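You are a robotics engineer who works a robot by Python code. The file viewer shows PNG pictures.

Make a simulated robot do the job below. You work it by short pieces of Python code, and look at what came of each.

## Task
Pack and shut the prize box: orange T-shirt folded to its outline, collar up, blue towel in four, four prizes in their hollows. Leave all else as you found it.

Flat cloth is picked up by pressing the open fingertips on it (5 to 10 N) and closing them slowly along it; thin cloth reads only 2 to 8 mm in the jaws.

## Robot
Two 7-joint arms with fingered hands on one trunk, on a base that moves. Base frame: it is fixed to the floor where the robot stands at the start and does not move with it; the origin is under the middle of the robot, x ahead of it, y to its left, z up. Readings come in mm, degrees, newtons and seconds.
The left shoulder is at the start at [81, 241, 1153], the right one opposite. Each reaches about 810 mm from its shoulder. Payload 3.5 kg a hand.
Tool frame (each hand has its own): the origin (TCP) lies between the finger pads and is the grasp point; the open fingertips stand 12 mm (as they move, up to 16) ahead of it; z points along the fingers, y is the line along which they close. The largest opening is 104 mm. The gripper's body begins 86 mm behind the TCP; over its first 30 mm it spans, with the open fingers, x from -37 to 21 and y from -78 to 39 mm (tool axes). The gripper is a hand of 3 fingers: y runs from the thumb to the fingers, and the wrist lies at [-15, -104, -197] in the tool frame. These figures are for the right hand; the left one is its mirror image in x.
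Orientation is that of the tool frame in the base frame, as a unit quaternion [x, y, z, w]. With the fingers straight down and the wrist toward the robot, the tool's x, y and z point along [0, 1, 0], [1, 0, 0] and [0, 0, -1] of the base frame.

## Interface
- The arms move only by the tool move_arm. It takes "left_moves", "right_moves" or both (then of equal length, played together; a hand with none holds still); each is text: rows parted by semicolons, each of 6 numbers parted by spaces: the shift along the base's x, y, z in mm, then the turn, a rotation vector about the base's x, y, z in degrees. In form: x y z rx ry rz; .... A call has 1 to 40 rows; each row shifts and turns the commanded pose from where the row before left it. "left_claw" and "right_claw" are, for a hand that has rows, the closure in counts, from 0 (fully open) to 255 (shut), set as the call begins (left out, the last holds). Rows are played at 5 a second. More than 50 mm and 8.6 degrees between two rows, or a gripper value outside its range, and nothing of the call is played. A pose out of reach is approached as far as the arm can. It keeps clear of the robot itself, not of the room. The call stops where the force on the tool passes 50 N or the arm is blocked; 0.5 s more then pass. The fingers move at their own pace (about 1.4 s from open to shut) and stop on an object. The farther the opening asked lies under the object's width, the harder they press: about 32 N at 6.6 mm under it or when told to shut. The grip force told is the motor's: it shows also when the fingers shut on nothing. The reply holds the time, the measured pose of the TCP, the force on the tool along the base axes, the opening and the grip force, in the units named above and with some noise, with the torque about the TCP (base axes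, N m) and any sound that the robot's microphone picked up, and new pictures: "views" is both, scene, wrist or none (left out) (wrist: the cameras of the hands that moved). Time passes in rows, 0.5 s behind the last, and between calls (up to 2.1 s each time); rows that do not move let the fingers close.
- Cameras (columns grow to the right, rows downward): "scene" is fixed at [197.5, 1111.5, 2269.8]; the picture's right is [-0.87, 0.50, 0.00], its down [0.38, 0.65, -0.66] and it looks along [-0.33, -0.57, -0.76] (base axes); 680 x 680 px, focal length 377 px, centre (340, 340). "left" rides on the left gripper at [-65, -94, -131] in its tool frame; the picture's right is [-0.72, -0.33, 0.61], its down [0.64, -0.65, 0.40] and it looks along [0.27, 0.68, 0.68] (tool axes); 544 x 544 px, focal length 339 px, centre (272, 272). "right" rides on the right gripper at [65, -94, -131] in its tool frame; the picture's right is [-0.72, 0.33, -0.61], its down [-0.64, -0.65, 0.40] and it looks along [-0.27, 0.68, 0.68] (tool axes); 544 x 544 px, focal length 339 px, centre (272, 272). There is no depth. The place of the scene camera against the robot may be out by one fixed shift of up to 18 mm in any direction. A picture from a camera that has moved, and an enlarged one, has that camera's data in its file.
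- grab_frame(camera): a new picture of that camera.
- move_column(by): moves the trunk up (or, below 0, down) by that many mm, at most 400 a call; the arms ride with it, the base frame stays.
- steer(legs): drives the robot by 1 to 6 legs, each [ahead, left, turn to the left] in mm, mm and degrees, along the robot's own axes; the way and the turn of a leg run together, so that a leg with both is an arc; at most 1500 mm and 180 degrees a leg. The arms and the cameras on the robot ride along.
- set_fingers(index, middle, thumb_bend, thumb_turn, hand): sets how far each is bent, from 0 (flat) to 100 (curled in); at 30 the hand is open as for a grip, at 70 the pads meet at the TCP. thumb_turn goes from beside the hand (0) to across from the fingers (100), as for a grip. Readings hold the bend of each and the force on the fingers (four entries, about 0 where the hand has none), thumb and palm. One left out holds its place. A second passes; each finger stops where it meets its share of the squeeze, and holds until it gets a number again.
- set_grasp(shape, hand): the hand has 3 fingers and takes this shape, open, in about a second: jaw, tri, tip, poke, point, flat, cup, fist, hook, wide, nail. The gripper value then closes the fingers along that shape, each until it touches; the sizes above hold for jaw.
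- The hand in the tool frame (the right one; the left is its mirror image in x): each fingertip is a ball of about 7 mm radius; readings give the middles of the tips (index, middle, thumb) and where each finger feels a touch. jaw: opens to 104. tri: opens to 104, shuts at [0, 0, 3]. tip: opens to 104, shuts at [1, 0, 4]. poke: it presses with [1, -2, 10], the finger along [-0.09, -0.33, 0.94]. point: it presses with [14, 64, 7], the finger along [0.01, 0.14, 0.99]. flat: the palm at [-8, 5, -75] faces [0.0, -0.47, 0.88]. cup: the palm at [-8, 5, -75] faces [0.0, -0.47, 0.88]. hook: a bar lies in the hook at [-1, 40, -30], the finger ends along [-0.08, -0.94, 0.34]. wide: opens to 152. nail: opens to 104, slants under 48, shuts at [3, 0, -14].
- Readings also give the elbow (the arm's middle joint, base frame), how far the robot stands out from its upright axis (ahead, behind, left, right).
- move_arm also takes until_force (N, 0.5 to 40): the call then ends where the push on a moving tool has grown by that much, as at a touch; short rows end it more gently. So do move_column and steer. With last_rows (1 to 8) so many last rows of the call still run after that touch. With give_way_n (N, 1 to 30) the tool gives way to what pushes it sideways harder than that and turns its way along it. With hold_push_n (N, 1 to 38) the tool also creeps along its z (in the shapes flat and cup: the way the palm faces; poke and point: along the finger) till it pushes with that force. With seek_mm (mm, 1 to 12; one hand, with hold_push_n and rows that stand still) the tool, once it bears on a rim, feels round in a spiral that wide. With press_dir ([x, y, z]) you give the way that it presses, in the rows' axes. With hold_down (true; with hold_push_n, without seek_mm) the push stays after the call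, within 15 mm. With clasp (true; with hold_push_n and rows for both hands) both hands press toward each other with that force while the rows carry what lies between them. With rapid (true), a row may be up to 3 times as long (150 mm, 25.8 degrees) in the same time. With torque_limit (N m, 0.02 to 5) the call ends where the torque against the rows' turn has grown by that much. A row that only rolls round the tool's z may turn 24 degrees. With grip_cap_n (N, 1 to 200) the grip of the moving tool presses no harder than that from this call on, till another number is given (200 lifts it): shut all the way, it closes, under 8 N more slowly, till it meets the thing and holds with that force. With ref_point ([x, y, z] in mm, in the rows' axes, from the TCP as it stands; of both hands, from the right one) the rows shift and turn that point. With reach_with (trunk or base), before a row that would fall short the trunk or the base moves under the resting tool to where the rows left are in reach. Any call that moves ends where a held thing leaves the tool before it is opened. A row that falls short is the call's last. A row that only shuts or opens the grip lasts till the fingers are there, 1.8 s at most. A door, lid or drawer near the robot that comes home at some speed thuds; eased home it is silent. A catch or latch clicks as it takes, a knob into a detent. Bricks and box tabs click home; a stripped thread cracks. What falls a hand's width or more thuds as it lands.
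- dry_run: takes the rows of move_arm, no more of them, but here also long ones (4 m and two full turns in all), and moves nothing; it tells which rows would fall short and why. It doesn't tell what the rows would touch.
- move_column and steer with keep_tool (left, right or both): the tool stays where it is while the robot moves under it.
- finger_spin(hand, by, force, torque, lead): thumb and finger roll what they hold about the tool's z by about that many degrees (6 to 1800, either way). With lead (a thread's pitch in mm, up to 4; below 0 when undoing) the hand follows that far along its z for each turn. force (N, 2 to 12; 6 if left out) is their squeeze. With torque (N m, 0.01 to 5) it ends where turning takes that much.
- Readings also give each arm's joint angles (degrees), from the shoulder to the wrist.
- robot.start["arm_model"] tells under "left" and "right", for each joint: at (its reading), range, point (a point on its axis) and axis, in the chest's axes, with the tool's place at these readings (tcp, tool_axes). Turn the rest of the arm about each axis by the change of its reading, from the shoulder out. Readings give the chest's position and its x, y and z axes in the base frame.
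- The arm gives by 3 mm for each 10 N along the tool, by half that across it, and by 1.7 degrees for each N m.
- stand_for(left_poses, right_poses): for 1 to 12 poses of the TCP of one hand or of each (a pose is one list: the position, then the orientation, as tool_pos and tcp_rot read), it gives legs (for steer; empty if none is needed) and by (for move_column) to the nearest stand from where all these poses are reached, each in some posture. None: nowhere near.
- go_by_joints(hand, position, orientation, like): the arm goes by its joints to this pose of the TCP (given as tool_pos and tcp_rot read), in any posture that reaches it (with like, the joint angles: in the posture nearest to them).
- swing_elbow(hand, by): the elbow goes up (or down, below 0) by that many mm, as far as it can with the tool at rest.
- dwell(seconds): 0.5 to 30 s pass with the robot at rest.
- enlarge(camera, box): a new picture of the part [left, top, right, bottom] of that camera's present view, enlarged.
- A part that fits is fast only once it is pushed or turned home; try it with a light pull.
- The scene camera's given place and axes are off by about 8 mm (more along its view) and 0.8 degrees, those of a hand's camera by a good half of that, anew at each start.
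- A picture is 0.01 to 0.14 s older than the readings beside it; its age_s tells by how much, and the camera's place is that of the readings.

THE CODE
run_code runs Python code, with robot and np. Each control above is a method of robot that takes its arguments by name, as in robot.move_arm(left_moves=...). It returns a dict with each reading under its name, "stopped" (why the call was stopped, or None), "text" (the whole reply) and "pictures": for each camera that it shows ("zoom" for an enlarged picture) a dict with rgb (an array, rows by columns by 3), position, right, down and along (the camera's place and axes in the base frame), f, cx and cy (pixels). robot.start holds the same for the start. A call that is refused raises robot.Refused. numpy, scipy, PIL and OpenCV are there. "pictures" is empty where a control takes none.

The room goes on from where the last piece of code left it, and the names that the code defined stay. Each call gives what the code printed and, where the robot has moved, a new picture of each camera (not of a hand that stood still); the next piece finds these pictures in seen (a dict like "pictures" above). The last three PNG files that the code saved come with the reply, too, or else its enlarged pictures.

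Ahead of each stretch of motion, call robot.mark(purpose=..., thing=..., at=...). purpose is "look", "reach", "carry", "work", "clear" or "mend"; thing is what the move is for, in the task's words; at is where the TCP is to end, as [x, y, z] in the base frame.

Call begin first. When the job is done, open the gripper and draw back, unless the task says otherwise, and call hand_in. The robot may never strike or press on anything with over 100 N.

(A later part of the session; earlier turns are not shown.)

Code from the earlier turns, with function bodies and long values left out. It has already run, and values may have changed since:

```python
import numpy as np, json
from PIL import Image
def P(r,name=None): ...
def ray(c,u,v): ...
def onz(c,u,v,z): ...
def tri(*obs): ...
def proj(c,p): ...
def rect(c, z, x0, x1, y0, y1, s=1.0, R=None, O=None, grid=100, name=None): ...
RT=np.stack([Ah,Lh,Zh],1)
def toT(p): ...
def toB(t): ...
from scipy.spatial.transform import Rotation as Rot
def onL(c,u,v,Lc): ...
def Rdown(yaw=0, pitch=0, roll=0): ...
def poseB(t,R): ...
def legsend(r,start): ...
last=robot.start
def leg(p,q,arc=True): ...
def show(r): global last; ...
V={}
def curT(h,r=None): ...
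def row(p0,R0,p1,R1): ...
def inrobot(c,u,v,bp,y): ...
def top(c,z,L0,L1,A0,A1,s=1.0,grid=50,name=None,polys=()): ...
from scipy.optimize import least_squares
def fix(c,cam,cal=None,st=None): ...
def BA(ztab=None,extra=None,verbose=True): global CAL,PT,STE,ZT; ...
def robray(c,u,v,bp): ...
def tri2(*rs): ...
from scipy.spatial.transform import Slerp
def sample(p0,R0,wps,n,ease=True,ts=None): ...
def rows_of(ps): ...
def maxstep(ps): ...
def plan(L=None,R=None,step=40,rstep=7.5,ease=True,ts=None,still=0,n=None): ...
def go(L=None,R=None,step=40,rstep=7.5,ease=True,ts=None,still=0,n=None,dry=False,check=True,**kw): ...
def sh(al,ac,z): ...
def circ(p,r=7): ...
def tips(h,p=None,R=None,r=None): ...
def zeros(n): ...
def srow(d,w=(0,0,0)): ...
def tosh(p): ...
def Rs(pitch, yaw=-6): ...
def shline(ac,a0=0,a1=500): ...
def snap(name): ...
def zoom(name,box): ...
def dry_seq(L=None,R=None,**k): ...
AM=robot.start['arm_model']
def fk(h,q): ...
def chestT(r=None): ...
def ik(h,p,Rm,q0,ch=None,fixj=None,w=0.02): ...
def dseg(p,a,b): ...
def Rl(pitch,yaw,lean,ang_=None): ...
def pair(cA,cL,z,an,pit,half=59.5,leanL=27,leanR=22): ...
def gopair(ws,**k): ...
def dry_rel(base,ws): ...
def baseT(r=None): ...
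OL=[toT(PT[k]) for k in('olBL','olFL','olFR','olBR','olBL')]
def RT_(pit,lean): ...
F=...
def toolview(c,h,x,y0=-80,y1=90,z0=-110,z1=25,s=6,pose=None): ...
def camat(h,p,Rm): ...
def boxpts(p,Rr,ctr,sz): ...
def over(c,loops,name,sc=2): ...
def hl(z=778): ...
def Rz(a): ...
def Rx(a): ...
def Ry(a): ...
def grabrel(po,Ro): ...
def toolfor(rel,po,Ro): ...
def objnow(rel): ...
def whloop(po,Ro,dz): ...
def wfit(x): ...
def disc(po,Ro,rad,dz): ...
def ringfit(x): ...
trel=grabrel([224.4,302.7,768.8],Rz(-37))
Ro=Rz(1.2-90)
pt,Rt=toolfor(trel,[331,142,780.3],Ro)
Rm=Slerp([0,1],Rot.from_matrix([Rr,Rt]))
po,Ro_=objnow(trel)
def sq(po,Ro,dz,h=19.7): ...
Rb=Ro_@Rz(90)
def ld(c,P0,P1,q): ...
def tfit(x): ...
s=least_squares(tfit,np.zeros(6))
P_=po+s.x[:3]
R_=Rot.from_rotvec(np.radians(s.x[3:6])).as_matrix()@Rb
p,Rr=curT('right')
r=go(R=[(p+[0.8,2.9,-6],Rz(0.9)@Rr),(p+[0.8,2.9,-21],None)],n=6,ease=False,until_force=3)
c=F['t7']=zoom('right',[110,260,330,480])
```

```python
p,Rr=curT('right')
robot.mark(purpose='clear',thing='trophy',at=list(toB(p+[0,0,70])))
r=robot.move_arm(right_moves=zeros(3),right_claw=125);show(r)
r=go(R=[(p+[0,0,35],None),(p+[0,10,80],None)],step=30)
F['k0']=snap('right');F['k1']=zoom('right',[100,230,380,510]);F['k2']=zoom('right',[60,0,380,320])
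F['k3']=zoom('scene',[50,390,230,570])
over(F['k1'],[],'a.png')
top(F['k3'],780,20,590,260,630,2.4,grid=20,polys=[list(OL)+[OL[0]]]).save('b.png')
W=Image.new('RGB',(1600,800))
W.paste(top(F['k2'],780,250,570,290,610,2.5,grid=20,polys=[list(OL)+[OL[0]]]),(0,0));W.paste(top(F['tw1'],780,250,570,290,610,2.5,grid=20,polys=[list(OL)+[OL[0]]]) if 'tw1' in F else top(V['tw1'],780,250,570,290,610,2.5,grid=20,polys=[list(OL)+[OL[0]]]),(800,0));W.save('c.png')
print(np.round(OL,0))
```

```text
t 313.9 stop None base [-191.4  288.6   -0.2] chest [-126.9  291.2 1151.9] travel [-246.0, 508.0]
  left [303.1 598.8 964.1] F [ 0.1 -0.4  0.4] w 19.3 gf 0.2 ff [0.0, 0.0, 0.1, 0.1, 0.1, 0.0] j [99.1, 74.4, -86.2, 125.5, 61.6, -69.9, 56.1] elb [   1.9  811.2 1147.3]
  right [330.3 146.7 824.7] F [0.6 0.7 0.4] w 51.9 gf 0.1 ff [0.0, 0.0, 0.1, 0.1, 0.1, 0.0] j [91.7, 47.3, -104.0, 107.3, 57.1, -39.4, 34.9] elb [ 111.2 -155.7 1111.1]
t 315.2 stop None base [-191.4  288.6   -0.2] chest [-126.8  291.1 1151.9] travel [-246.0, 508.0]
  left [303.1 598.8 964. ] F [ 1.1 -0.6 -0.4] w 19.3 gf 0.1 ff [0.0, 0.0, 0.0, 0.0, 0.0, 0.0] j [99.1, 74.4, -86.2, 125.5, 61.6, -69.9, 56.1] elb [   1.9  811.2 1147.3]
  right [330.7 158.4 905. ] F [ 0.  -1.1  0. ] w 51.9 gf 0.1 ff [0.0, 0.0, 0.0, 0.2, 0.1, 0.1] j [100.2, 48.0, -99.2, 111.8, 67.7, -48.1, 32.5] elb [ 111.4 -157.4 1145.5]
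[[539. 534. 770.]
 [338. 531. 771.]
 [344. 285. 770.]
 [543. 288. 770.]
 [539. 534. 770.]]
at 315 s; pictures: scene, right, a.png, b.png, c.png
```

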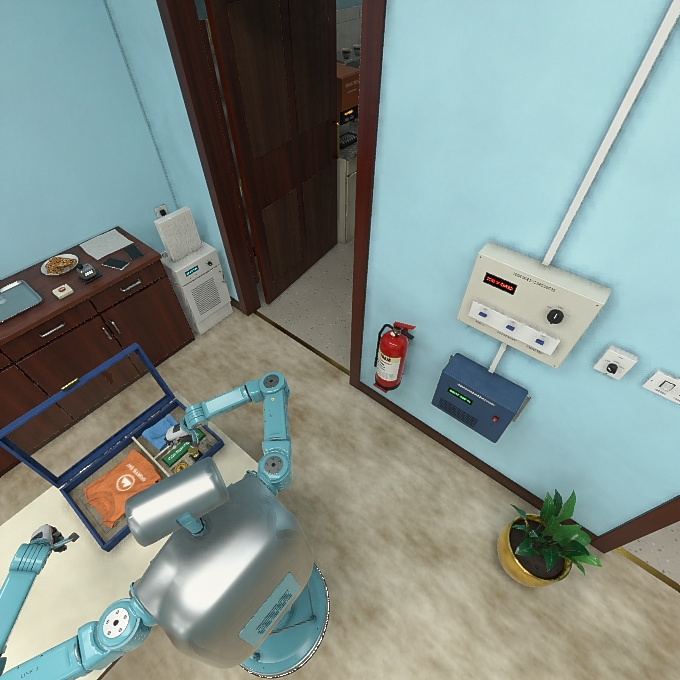

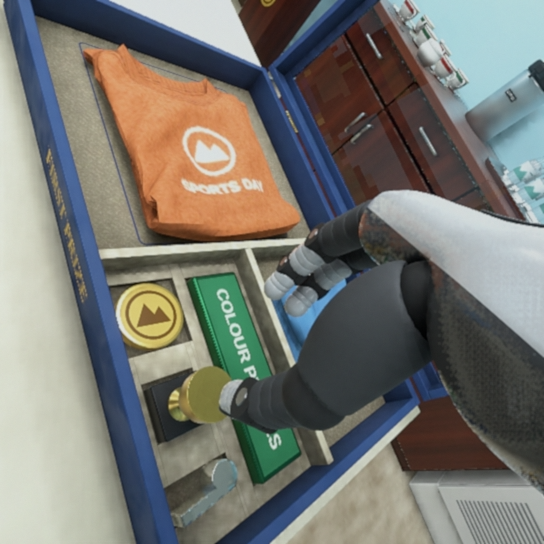

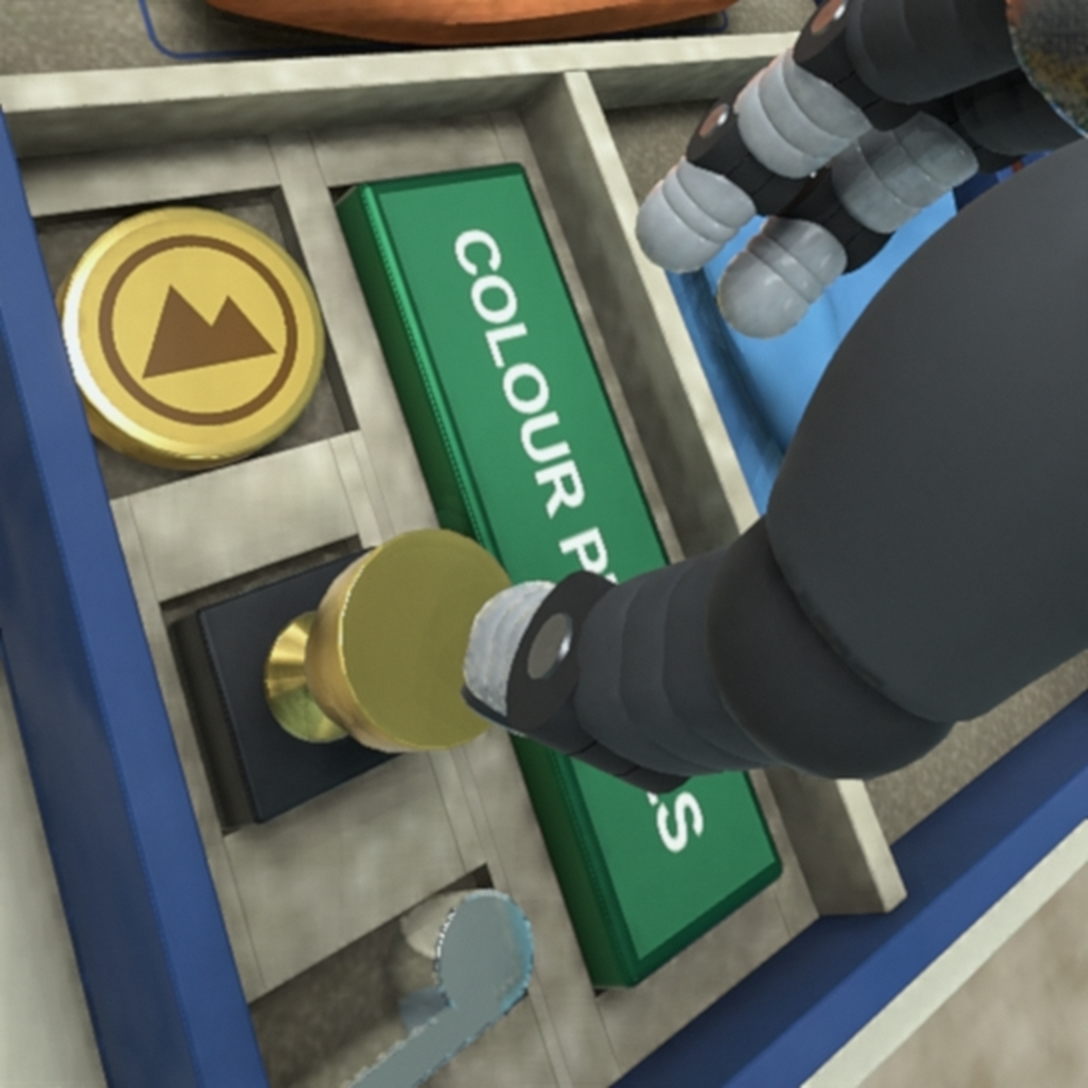

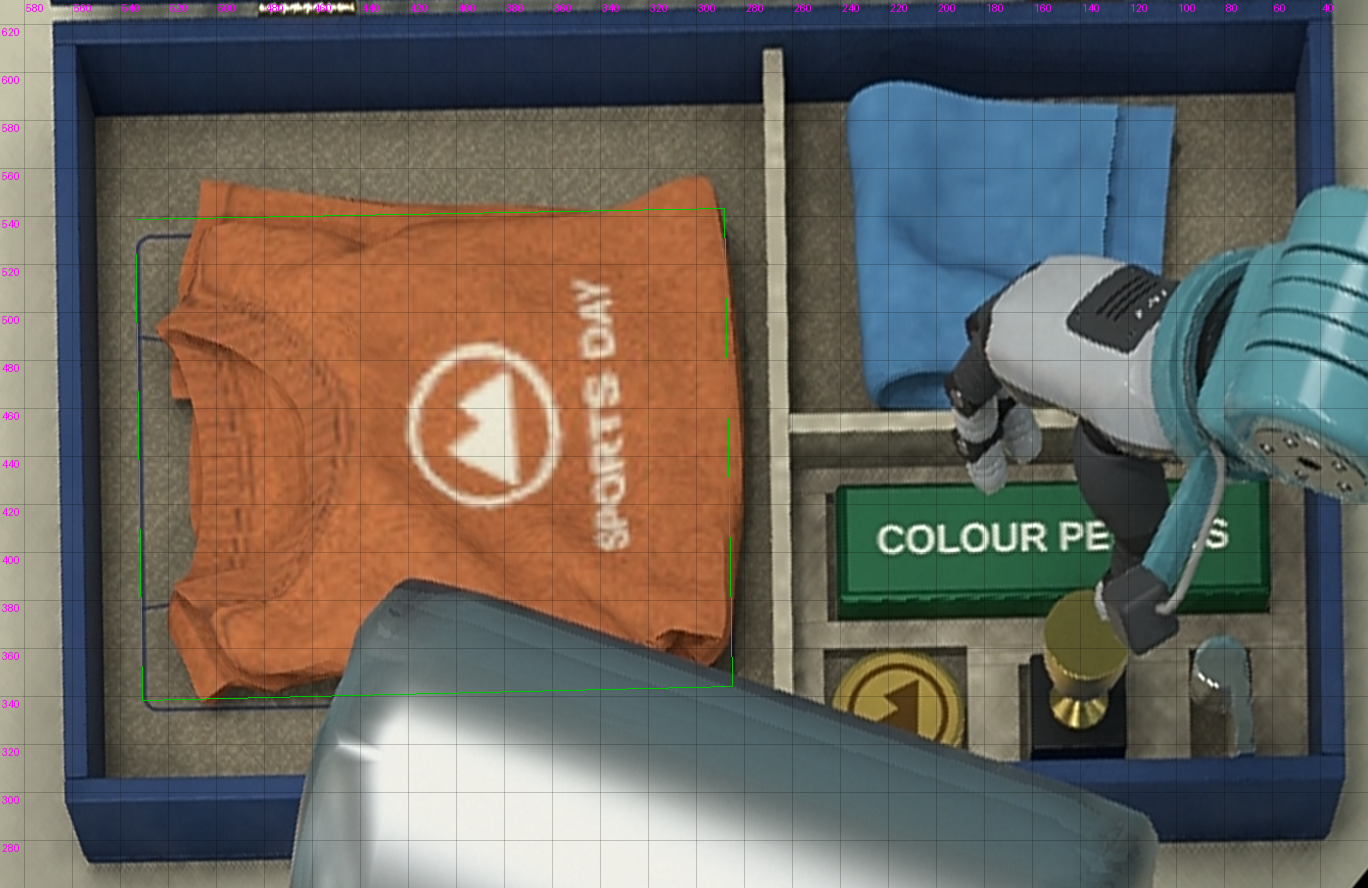

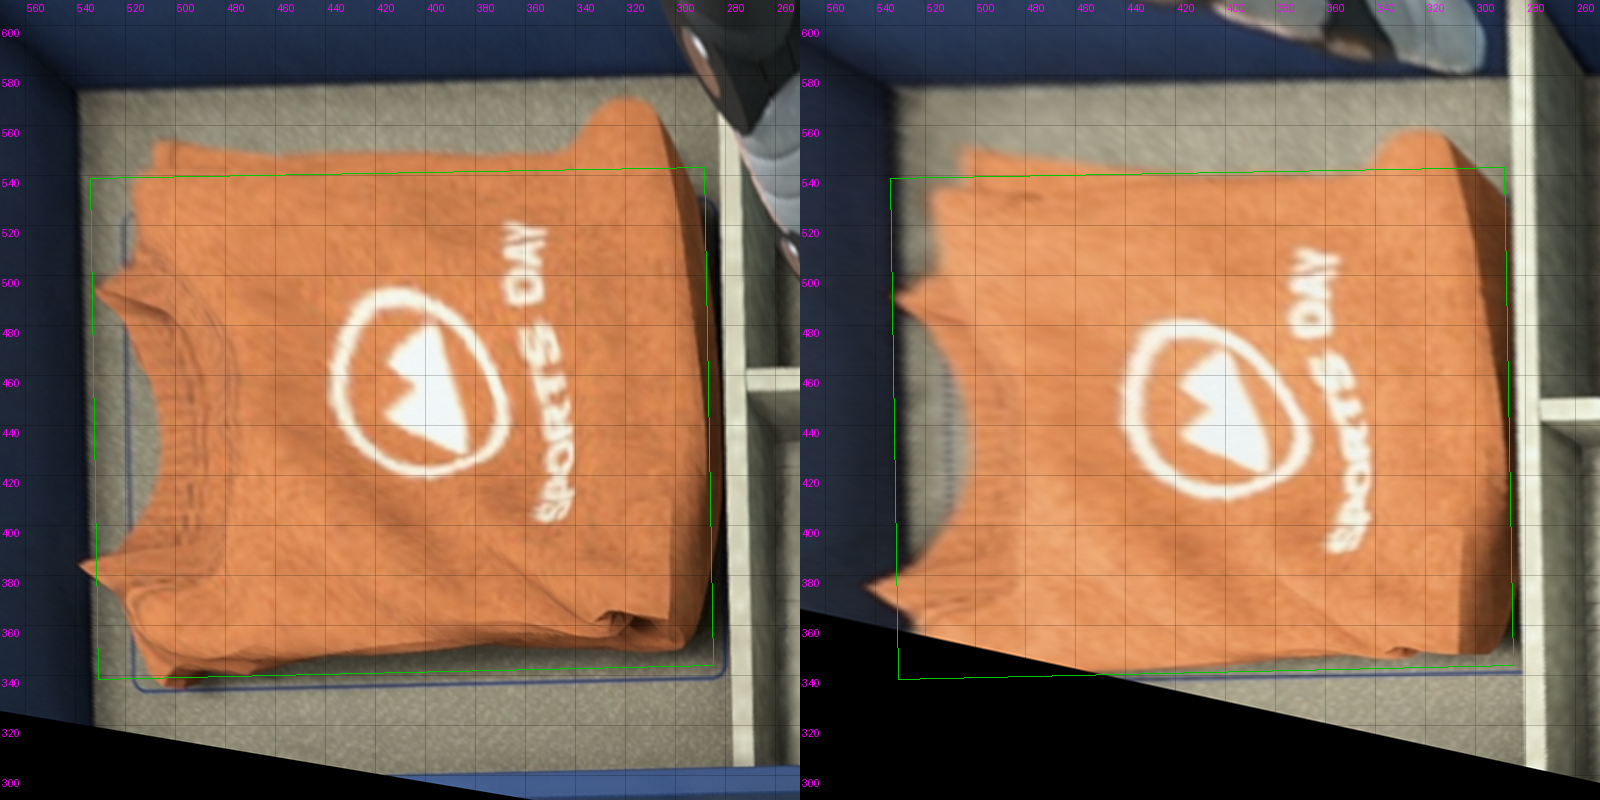

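```python
F['l2']=snap('left');F['l3']=zoom('right',[230,0,430,200]);F['l4']=zoom('scene',[45,445,115,515]);F['l5']=zoom('scene',[115,335,195,425])
W=Image.new('RGB',(1400,1400))
for i,k in enumerate(['l2','l3','l4','l5']):W.paste(Image.fromarray(F[k]['rgb']).resize((700,700),Image.LANCZOS),((i%2)*700,(i//2)*700));print(k,F[k]['rgb'].shape,toT(F[k]['position']))
W.save('a.png')
# earlier hand pictures that show the tab
for k,v in V.items():
    for cam,cc in (v.items() if 'rgb' not in v else [('x',v)]):
        try:
            u=proj(cc,toB([680,297,1135]));zz=(toB([680,297,1135])-cc['position'])@cc['along']
            if zz>0 and 0<u[0]<cc['rgb'].shape[1] and 0<u[1]<cc['rgb'].shape[0] and toT(cc['position'])[2]<2000:print(k,cam,u.round(0),toT(cc['position']))
        except Exception as e:pass
```

```text
l2 (544, 544, 3) [ 211.6  532.  1088.2]
l3 (544, 544, 3) [ 212.3  147.4 1041. ]
l4 (680, 680, 3) [-538.1  273.4 2265.2]
l5 (680, 680, 3) [-538.1  273.4 2265.2]
p26 left [ 16. 273.] [ 253.2 1059.   873.8]
at 315 s; pictures: a.png
```

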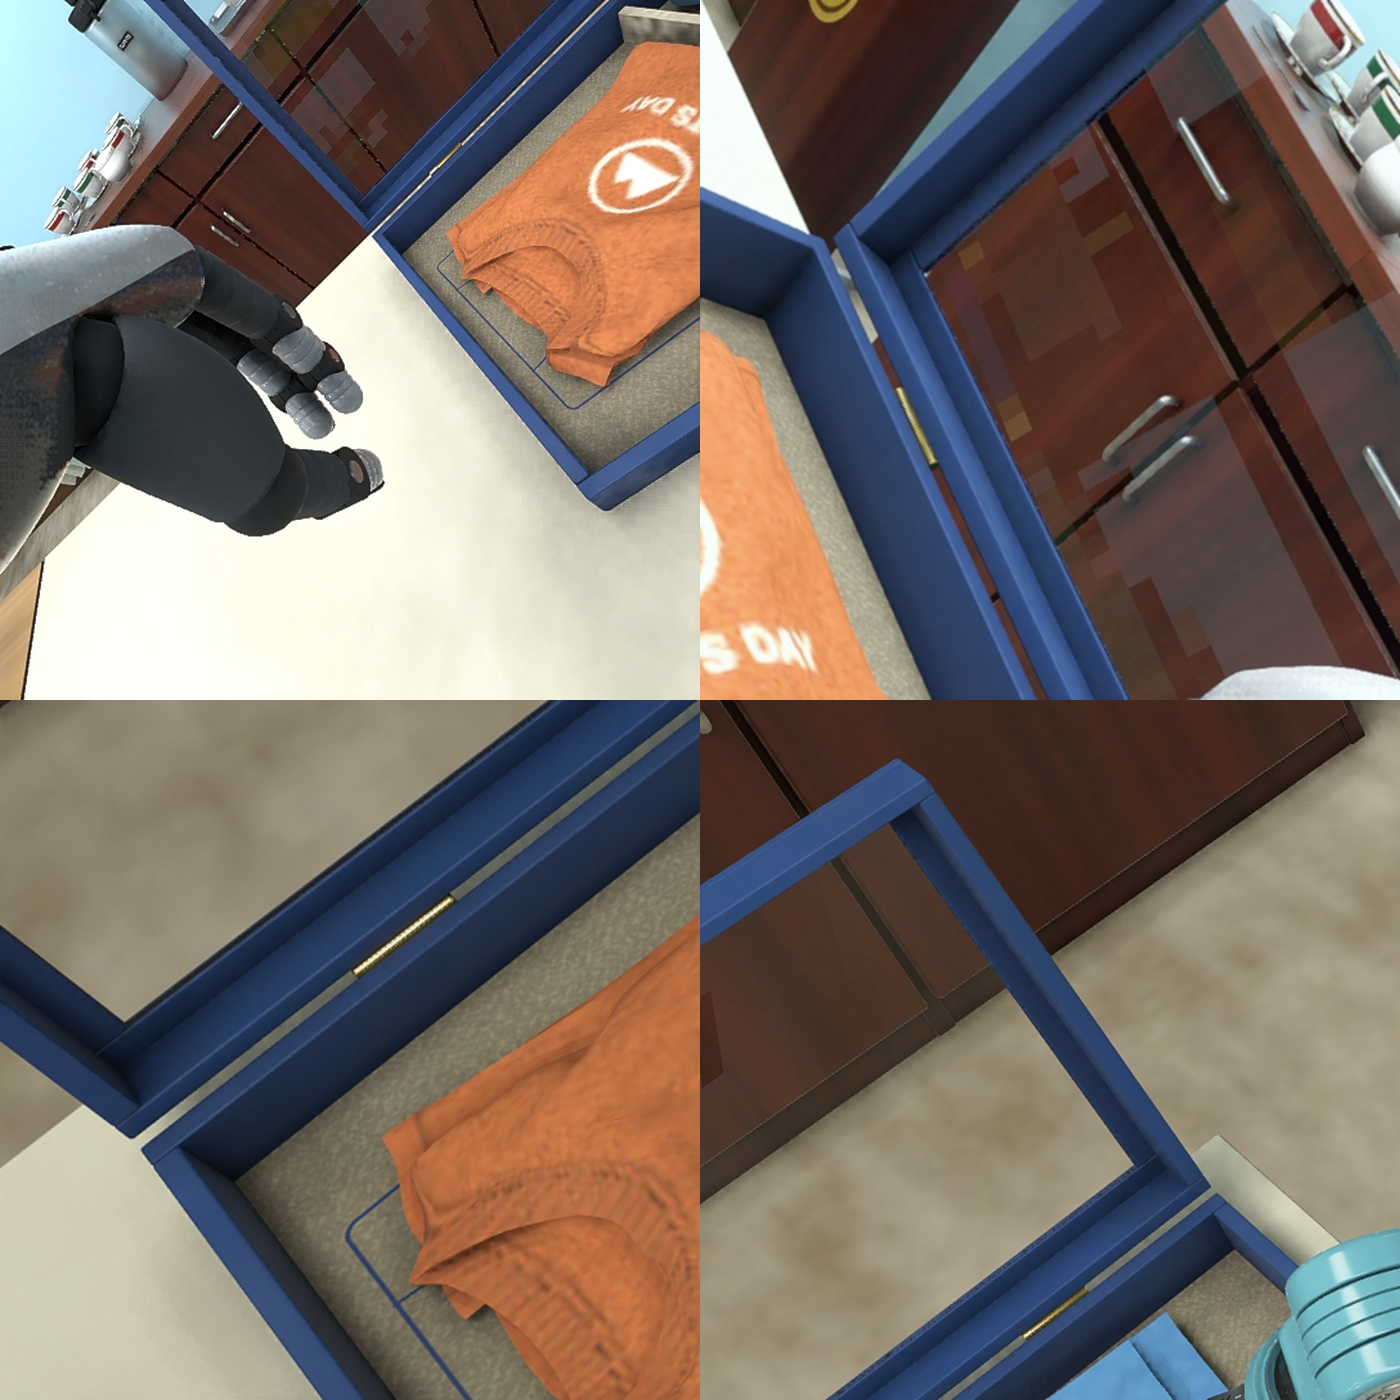

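```python
def O_(k,u,v): s=F[k]['rgb'].shape[0]/700;return (F[k],u*s,v*s)
for nm,ob in {'hL':[('l2',431,175),('l3',199,388),('l4',357,274)],'hR':[('l2',461,145),('l3',234,465),('l4',452,200)],'boxc':[('l2',373,234),('l3',125,240),('l4',143,449)]}.items():
    x,e=tri(*[O_(*o) for o in ob]);print(nm,toT(x),e)
    x,e=tri(*[O_(*o) for o in ob[:2]]);print('   hands',toT(x),e)
def onplane(c,u,v,p0,n):
    o,d=ray(c,u,v);o=toT(o);d=RT.T@d;return o+d*((np.array(p0)-o)@n)/(d@n)
bw=np.radians(1.15);eA=np.array([np.cos(bw),np.sin(bw),0]);eL=np.array([-np.sin(bw),np.cos(bw),0])
print('right corner',toT(onz(*O_('l5',519,493),810)),'hinge2',toT(onz(*O_('l5',325,637),811)),toT(onz(*O_('l5',388,590),811)))
cr=toT(onz(*O_('l5',519,493),810))
for u,v in[(510,485),(228,88),(198,59)]:print(onplane(*O_('l5',u,v),cr,eL))
```

```text
hL [598.7 477.6 812.9] [0.3 0.8 1.1]
   hands [598.  477.9 812.9] [0.2 0.2]
hR [600.5 438.9 811.9] [0.1 0.5 0.5]
   hands [600.  438.9 812. ] [0.2 0.2]
boxc [594.8 559.8 812.4] [1.4 1.3 0.9]
   hands [593.8 558.9 812.9] [1.2 1.2]
right corner [607.1  39.  810. ] hinge2 [607.9 163.4 811. ] [607.5 124.  811. ]
[615.9  39.2 809.8]
[ 700.3   40.9 1103.6]
[ 724.2   41.4 1108.9]
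at 315 s; pictures: none, as the robot has not moved
```

```python
H0=np.array([602.4,299.2,812.0]);Zv=np.array([0,0,1.])
def lidax(th):
    t=np.radians(th);return -eA*np.cos(t)+Zv*np.sin(t), eA*np.sin(t)+Zv*np.cos(t)   # radial, outward normal
def lidp(th,r_,n_,l_=0):
    er,en=lidax(th);return H0+er*r_+en*n_+eL*l_
def lidfit(x):
    th,Rr_,T_=x;res=[]
    res+=list(proj(F['l5'],toB(lidp(th,Rr_,0,-260)))-np.array([228,88])*680/700)
    res+=list(proj(F['l5'],toB(lidp(th,Rr_,T_,-260)))-np.array([198,59])*680/700)
    return np.r_[res,(Rr_-319)*2]
s=least_squares(lidfit,[105,319,30]);print(s.x,s.fun.round(1))
th0,RL,TL=s.x
def lidloops(th,tab=(319,343,10,16,-30,30)):
    lp=[([lidp(th,r_,n_,l_) for r_,l_ in((3,-260),(3,260),(RL,260),(RL,-260))],col) for n_,col in((0,(255,255,0)),(TL,(0,255,255)))]
    r0,r1,n0,n1,l0,l1=tab
    lp+=[([lidp(th,r_,n_,l_) for r_,l_ in((r0,l0),(r0,l1),(r1,l1),(r1,l0))],(255,0,0)) for n_ in(n0,n1)]
    return lp
F['l6']=zoom('scene',[50,365,90,405])
W=Image.new('RGB',(1400,1400))
for i,k in enumerate(['l2','l3','l6','l5']):W.paste(over(F[k],lidloops(th0),None,1).resize((700,700),Image.LANCZOS),((i%2)*700,(i//2)*700))
W.save('a.png')
```

```text
[104.  317.8  38.9] [ 4.  -5.9  0.3 -0.5 -2.3]
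at 315 s; pictures: a.png
```

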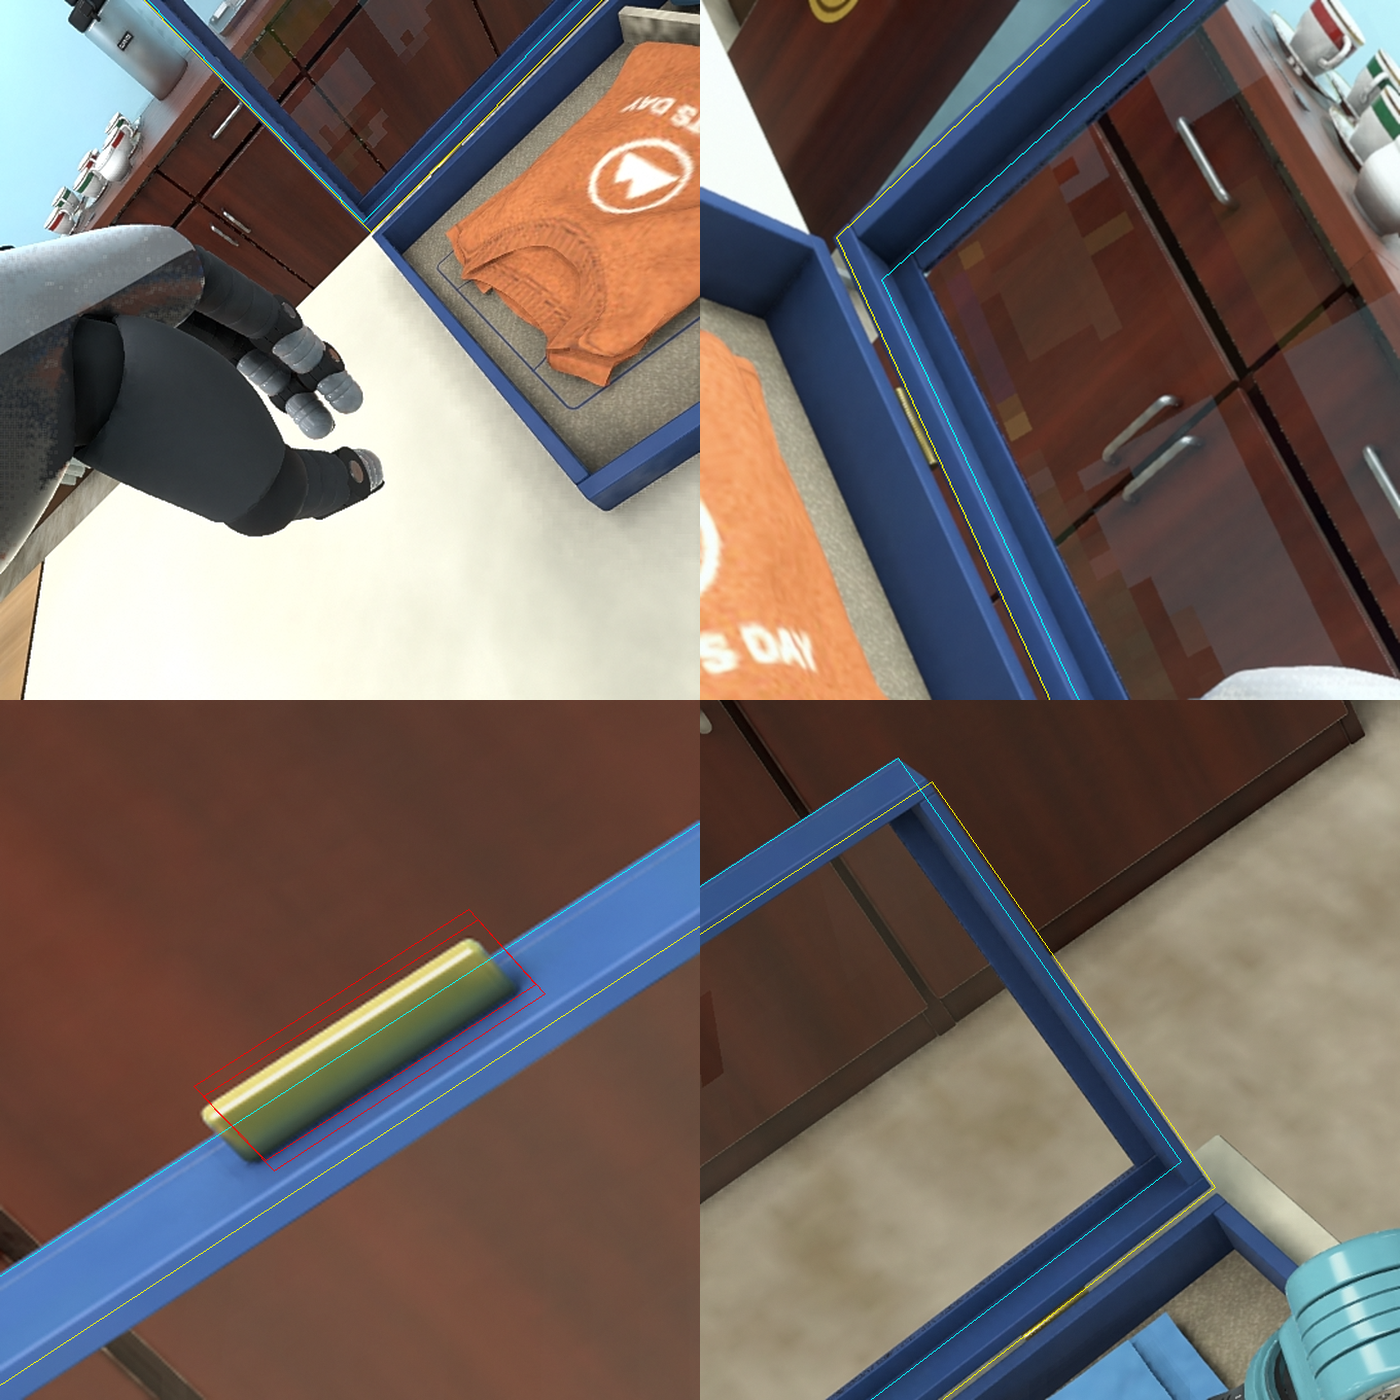

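```python
W=Image.new('RGB',(1600,1600))
for i,k in enumerate(['g0','w0','g2']):
    W.paste(Image.fromarray(F[k]['rgb'][:272,:272]).resize((800,800),Image.LANCZOS),((i%2)*800,(i//2)*800));print(k,toT(F[k]['position']))
cs=zoom('scene',[130,450,360,680]);W.paste(Image.fromarray(cs['rgb']).resize((800,800),Image.LANCZOS),(800,800))
W.save('a.png')
print(last['stands out'],robot.start['stands out'])
W=Image.new('RGB',(1360,680))
for i,k in enumerate(['p1s','s30']):
    cc=V[k];cc=cc if 'rgb' in cc else cc.get('scene');W.paste(Image.fromarray(np.array(cc['rgb']).astype(np.uint8)).resize((680,680)),(i*680,0))
W.save('b.png')
Image.fromarray(np.array(robot.start['pictures']['scene']['rgb']).astype(np.uint8)).save('c.png')
```

```text
g0 [ 88.  -52.  971.1]
w0 [ 99.2  25.1 963.7]
g2 [ 87.1 -51.4 916.3]
[586.0, 240.0, 589.0, 512.0] [590.0, 240.0, 530.0, 519.0]
at 315 s; pictures: a.png, b.png, c.png
```

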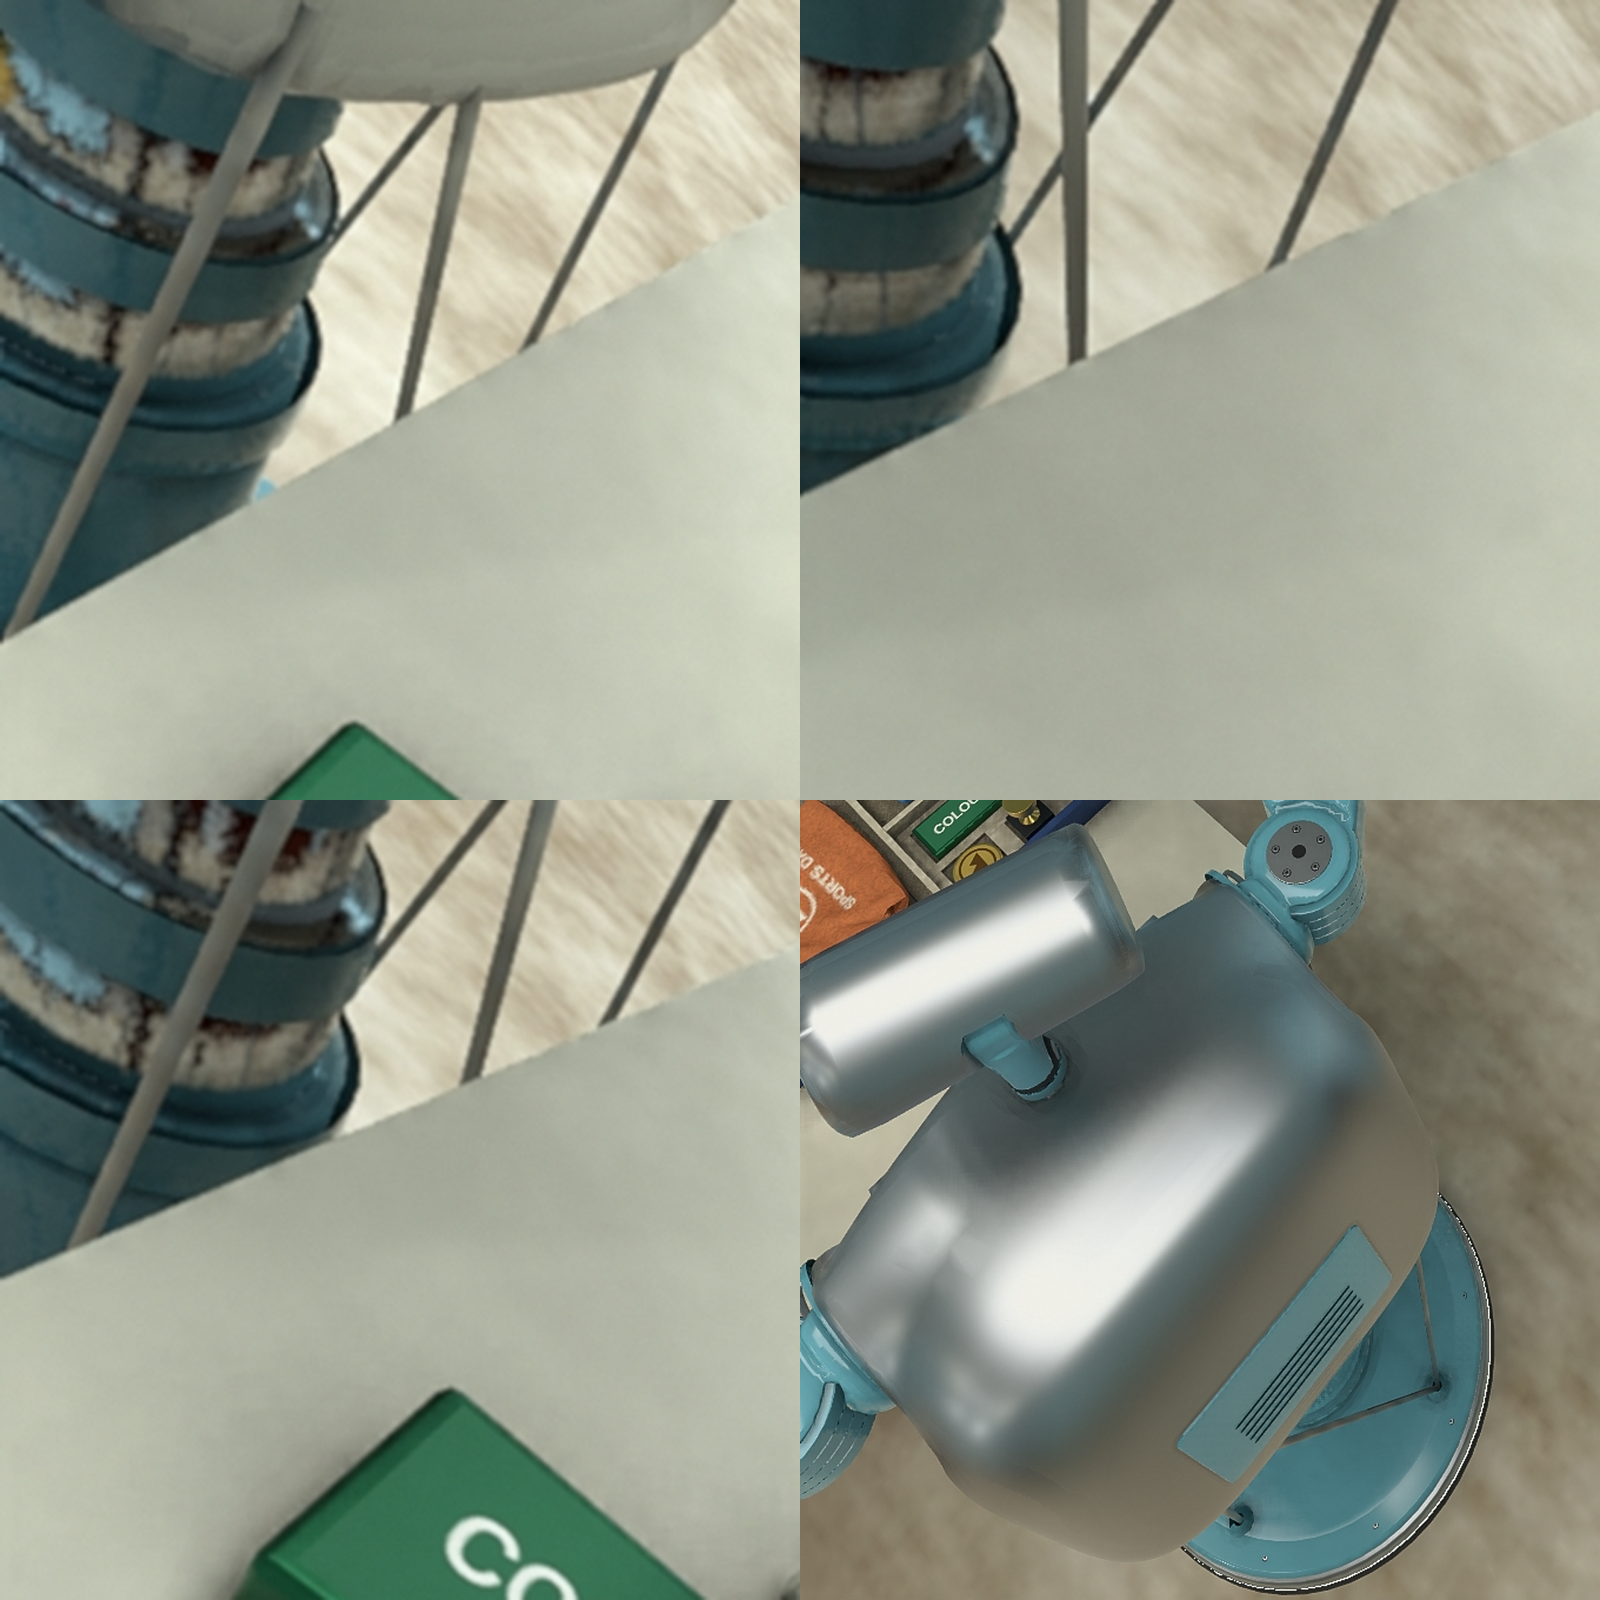

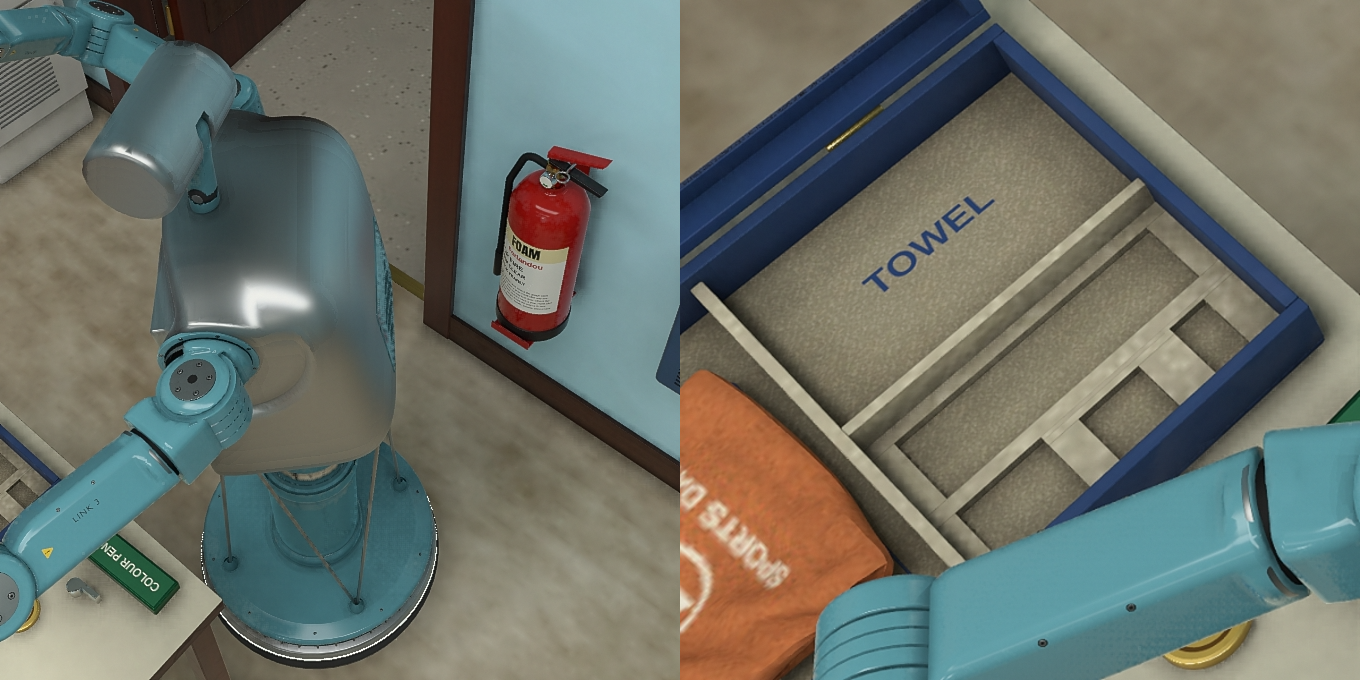

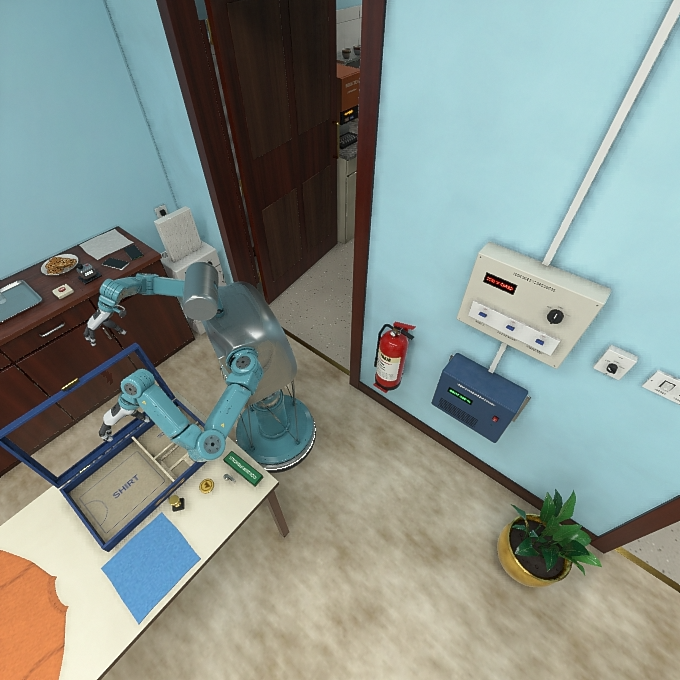

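```python
k_=272/800
def plane_of(c,a,b):
    o,d1=ray(c,a[0]*k_,a[1]*k_);_,d2=ray(c,b[0]*k_,b[1]*k_);n=np.cross(d1,d2);return RT.T@(n/np.linalg.norm(n)),toT(o)
for nm,A_,B_ in[('rod2',((470,95),(402,420)),((272,0),(278,360))),('rod3',((665,65),(528,350)),((590,0),(473,268)))]:
    n1,o1=plane_of(F['g0'],*A_);n2,o2=plane_of(F['w0'],*B_)
    for z in(700,760,820):
        x=np.linalg.solve(np.array([n1,n2,[0,0,1]]),[n1@o1,n2@o2,z]);print(nm,x.round(0),np.linalg.norm(x[:2]-baseT()[:2]).round(0))
cp,cR=chestT();b0=baseT()
def chest_at(bA,bL,hd,dz):
    Rh=Rz(hd-b0[2]);c_=Rh@(cp-np.array([b0[0],b0[1],0]))+np.array([bA,bL,dz]);return c_,Rh@cR
def lidpose(th,delta,psi,r_=330,n_=17.5,l_=0):
    # aligned pitch is 90-th; delta adds pitch; psi turns the hand about the lid's normal
    er,en=lidax(th);Rm=Rot.from_rotvec(np.radians(psi)*en).as_matrix()@Rs(90-th+delta,1.15)
    return lidp(th,r_,n_,l_)-Rm@np.array([0,0,3.5]),Rm
THS=[104,92,80,65,50,35,20,10,0]
def dprof(th,d0,d1): return np.interp(th,[0,35,80,104],[d1,0,0,d0])
def trial(h,bA,bL,hd,dz,psi0,psi1,d0=20,d1=-28,pr=False):
    ch=chest_at(bA,bL,hd,dz);lo,hi=np.array(AM[h]['range']).T;q=np.array(last[h+'_joint angles']);worst=0;mm=999;out=[]
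    for th in THS:
        p,Rm=lidpose(th,dprof(th,d0,d1),np.interp(th,[0,104],[psi1,psi0]))
        q,e,el=ik(h,p,Rm,q,ch=ch);m=np.minimum(q-lo,hi-q).min();worst=max(worst,e);mm=min(mm,m)
        if pr:print('  ',th,p.round(0),round(e,1),q.round(0),round(m),el.round(0))
    return round(worst,1),round(mm)
for h,sg in(('left',-1),('right',1)):
    for hd in(30,45):
        for dz in(0,100):
            for psi in(0,25,-25):
                print(h,hd*sg,dz,psi,trial(h,-200,289,hd*sg,dz,psi,psi))
```

```text
rod2 [-49. 259. 700.] 146.0
rod2 [-51. 243. 760.] 147.0
rod2 [-54. 228. 820.] 150.0
rod3 [-72. 420. 700.] 178.0
rod3 [-85. 445. 760.] 190.0
rod3 [-98. 471. 820.] 205.0
left -30 0 0 (np.float64(30.1), 0)
left -30 0 25 (np.float64(227.1), 0)
left -30 0 -25 (np.float64(34.5), 0)
left -30 100 0 (np.float64(14.8), 0)
left -30 100 25 (np.float64(199.3), 0)
left -30 100 -25 (np.float64(0.2), 3)
left -45 0 0 (np.float64(58.0), 0)
left -45 0 25 (np.float64(274.8), 0)
left -45 0 -25 (np.float64(64.9), 0)
left -45 100 0 (np.float64(26.1), 0)
left -45 100 25 (np.float64(128.7), 0)
left -45 100 -25 (np.float64(26.8), 0)
right 30 0 0 (np.float64(35.5), 0)
right 30 0 25 (np.float64(31.3), 0)
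right 30 0 -25 (np.float64(229.3), 0)
right 30 100 0 (np.float64(20.5), 0)
right 30 100 25 (np.float64(4.9), 4)
right 30 100 -25 (np.float64(200.0), 0)
right 45 0 0 (np.float64(58.1), 0)
right 45 0 25 (np.float64(60.9), 0)
right 45 0 -25 (np.float64(275.6), 0)
right 45 100 0 (np.float64(23.1), 0)
right 45 100 25 (np.float64(20.6), 0)
right 45 100 -25 (np.float64(129.4), 0)
at 315 s; pictures: none, as the robot has not moved
```

```python
print(trial('left',-200,289,-30,100,-25,-25,pr=True))
print(trial('left',-200,289,-30,0,-25,-25,pr=True))
print(trial('left',-200,289,-35,150,-15,-15,pr=True))
print(AM['left']['range'])
```

```text
104 [ 699.  303. 1131.] 0.2 [102.  32. -75.  21.  74. -51.  36.] 19 [ 297.  440. 1266.]
   92 [ 631.  301. 1144.] 0.0 [ 98.  54. -76.  69.  63. -56.  61.] 59 [ 281.  556. 1250.]
   80 [ 562.  300. 1143.] 0.0 [ 96.  66. -76.  94.  57. -57.  72.] 50 [ 256.  610. 1245.]
   65 [ 477.  298. 1121.] 0.0 [ 86.  77. -78. 125.  25. -61.  99.] 19 [ 221.  658. 1231.]
   50 [ 402.  297. 1078.] 0.0 [ 71.  77. -87. 141. -16. -76. 117.] 3 [ 212.  663. 1204.]
   35 [ 340.  295. 1017.] 0.0 [  55.   66. -100.  137.  -56.  -94.  122.] 7 [ 214.  635. 1138.]
   20 [296. 294. 943.] 0.0 [  46.   57. -107.  125.  -69. -100.  123.] 15 [ 203.  612. 1091.]
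   10 [278. 294. 888.] 0.0 [  41.   50. -109.  112.  -73. -102.  125.] 13 [ 191.  591. 1060.]
   0 [270. 294. 831.] 0.0 [  37.   43. -109.   97.  -74. -103.  129.] 12 [ 174.  567. 1030.]
(np.float64(0.2), 3)
   104 [ 699.  303. 1131.] 11.9 [114.  27. -73.  11.  73. -58.  31.] 9 [ 286.  417. 1222.]
   92 [ 631.  301. 1144.] 0.0 [110.  49. -75.  60.  68. -66.  53.] 49 [ 284.  533. 1195.]
   80 [ 562.  300. 1143.] 0.0 [109.  61. -74.  87.  66. -68.  64.] 47 [ 264.  592. 1182.]
   65 [ 477.  298. 1121.] 0.0 [103.  75. -75. 122.  43. -68.  87.] 22 [ 228.  650. 1161.]
   50 [ 402.  297. 1078.] 9.8 [100.  79. -91. 144.   9. -76. 107.] 0 [ 213.  667. 1148.]
   35 [ 340.  295. 1017.] 34.5 [  81.   68. -112.  144.  -44.  -96.  120.] 0 [ 238.  629. 1093.]
   20 [296. 294. 943.] 2.9 [  69.   62. -121.  144.  -61. -106.  114.] 0 [ 236.  613. 1052.]
   10 [278. 294. 888.] 0.0 [  62.   56. -124.  135.  -68. -109.  115.] 6 [ 233.  593. 1020.]
   0 [270. 294. 831.] 0.0 [  56.   50. -125.  122.  -70. -112.  117.] 3 [225. 572. 988.]
(np.float64(34.5), 0)
   104 [ 699.  302. 1131.] 0.1 [ 98.  43. -81.  36.  68. -51.  43.] 34 [ 311.  456. 1295.]
   92 [ 631.  301. 1145.] 0.0 [ 97.  61. -81.  74.  57. -58.  64.] 57 [ 292.  546. 1293.]
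   80 [ 562.  299. 1143.] 0.0 [ 95.  71. -82.  98.  50. -62.  76.] 46 [ 269.  594. 1292.]
   65 [ 477.  298. 1122.] 0.0 [ 86.  79. -86. 127.  18. -71. 102.] 17 [ 243.  631. 1280.]
   50 [ 402.  296. 1079.] 0.0 [ 71.  75. -97. 140. -20. -91. 118.] 4 [ 247.  619. 1244.]
   35 [ 339.  295. 1018.] 0.0 [  55.   59. -109.  130.  -53. -111.  121.] 4 [ 247.  573. 1168.]
   20 [295. 294. 943.] 0.0 [  42.   49. -108.  115.  -63. -115.  123.] 0 [ 218.  550. 1109.]
   10 [278. 294. 888.] 0.0 [  35.   42. -107.  101.  -65. -115.  128.] 0 [ 192.  533. 1075.]
   0 [269. 293. 831.] 0.0 [  31.   33. -107.   82.  -64. -114.  135.] 1 [ 162.  508. 1046.]
(np.float64(0.1), 0)
[[-66.0, 170.0], [-23.0, 147.0], [-147.0, 147.0], [2.0, 144.0], [-164.0, 164.0], [-115.0, 115.0], [-172.0, 172.0]]
at 315 s; pictures: none, as the robot has not moved
```

```python
def dprof(th,d0,d1): return np.interp(th,[0,22,60,85,104],[d1,-14,-10,5,d0])
res=[]
import time,itertools
t0=time.time()
for hd,dz,bL,ps0,ps1 in itertools.product((-22,-28),(120,200),(260,320),(-15,-30),(-10,-30,-45)):
    w,m=trial('left',-198,bL,hd,dz,ps0,ps1);res.append((w>0.5,-m,w,hd,dz,bL,ps0,ps1))
for r_ in sorted(res)[:14]:print(r_)
print(time.time()-t0)
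```

```text
(np.False_, -15, np.float64(0.1), -28, 200, 260, -30, -30)
(np.False_, -12, np.float64(0.1), -28, 200, 260, -30, -10)
(np.False_, -10, np.float64(0.1), -28, 120, 260, -30, -45)
(np.False_, -10, np.float64(0.1), -28, 200, 260, -30, -45)
(np.False_, -5, np.float64(0.1), -28, 120, 260, -30, -30)
(np.False_, -2, np.float64(0.1), -28, 120, 260, -30, -10)
(np.True_, -10, np.float64(2.2), -28, 120, 320, -30, -45)
(np.True_, -10, np.float64(4.1), -28, 200, 260, -15, -45)
(np.True_, -10, np.float64(4.1), -28, 200, 260, -15, -30)
(np.True_, -10, np.float64(4.5), -28, 200, 320, -30, -45)
(np.True_, -10, np.float64(4.5), -28, 200, 320, -30, -30)
(np.True_, -10, np.float64(4.5), -28, 200, 320, -30, -10)
(np.True_, -9, np.float64(13.3), -22, 120, 260, -30, -45)
(np.True_, -9, np.float64(13.5), -28, 120, 320, -15, -45)
22.734174966812134
at 315 s; pictures: none, as the robot has not moved
```

```python
res=[]
for hd,dz,bL,ps0,ps1 in itertools.product((-30,-35),(190,250),(275,),(-30,-40),(-20,-32)):
    w,m=trial('left',-198,bL,hd,dz,ps0,ps1);res.append((w>0.5,-m,w,hd,dz,bL,ps0,ps1))
for r_ in sorted(res)[:8]:print(r_)
print(trial('left',-198,275,-33,200,-30,-30,pr=True))
res=[]
for hd,dz,bL,ps0,ps1 in itertools.product((25,33),(130,200),(320,380),(20,30),(15,30)):
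    w,m=trial('right',-198,bL,hd,dz,ps0,ps1);res.append((w>0.5,-m,w,hd,dz,bL,ps0,ps1))
for r_ in sorted(res)[:8]:print(r_)
```

```text
(np.False_, -15, np.float64(0.1), -30, 190, 275, -40, -32)
(np.False_, -13, np.float64(0.0), -35, 190, 275, -40, -32)
(np.False_, -13, np.float64(0.1), -30, 190, 275, -40, -20)
(np.False_, -13, np.float64(0.1), -30, 190, 275, -30, -32)
(np.False_, -12, np.float64(0.0), -35, 250, 275, -40, -20)
(np.False_, -12, np.float64(0.0), -35, 250, 275, -30, -20)
(np.False_, -12, np.float64(0.1), -30, 250, 275, -40, -20)
(np.False_, -12, np.float64(0.2), -30, 250, 275, -30, -20)
   104 [ 699.  303. 1131.] 0.0 [ 88.  47. -76.  39.  75. -39.  48.] 37 [ 302.  479. 1308.]
   92 [ 631.  301. 1144.] 0.0 [ 83.  64. -75.  75.  59. -39.  70.] 69 [ 273.  569. 1309.]
   80 [ 562.  300. 1143.] 0.0 [ 77.  75. -75.  98.  43. -38.  87.] 46 [ 242.  619. 1315.]
   65 [ 478.  298. 1121.] 0.0 [ 68.  84. -77. 120.  13. -40. 111.] 24 [ 211.  654. 1323.]
   50 [ 402.  297. 1079.] 0.0 [ 55.  84. -85. 132. -26. -57. 133.] 12 [ 204.  657. 1307.]
   35 [ 340.  296. 1018.] 0.0 [ 40.  71. -94. 126. -58. -78. 138.] 18 [ 207.  631. 1240.]
   20 [296. 295. 943.] 0.0 [ 31.  55. -99. 104. -75. -93. 141.] 22 [ 186.  589. 1162.]
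   10 [278. 294. 888.] 0.0 [  27.   45. -101.   87.  -79.  -96.  143.] 19 [ 164.  560. 1124.]
   0 [270. 294. 831.] 0.0 [  24.   33. -101.   64.  -79.  -98.  150.] 17 [ 130.  520. 1086.]
(np.float64(0.0), 12)
(np.False_, -14, np.float64(0.0), 33, 200, 320, 30, 30)
(np.False_, -12, np.float64(0.1), 33, 200, 320, 20, 30)
(np.False_, -8, np.float64(0.0), 33, 200, 320, 30, 15)
(np.False_, -8, np.float64(0.0), 33, 200, 380, 20, 30)
(np.False_, -7, np.float64(0.0), 33, 200, 380, 30, 30)
(np.False_, -6, np.float64(0.0), 33, 130, 320, 30, 30)
(np.False_, -5, np.float64(0.1), 33, 200, 320, 20, 15)
(np.False_, -4, np.float64(0.0), 33, 130, 320, 20, 30)
at 315 s; pictures: none, as the robot has not moved
```

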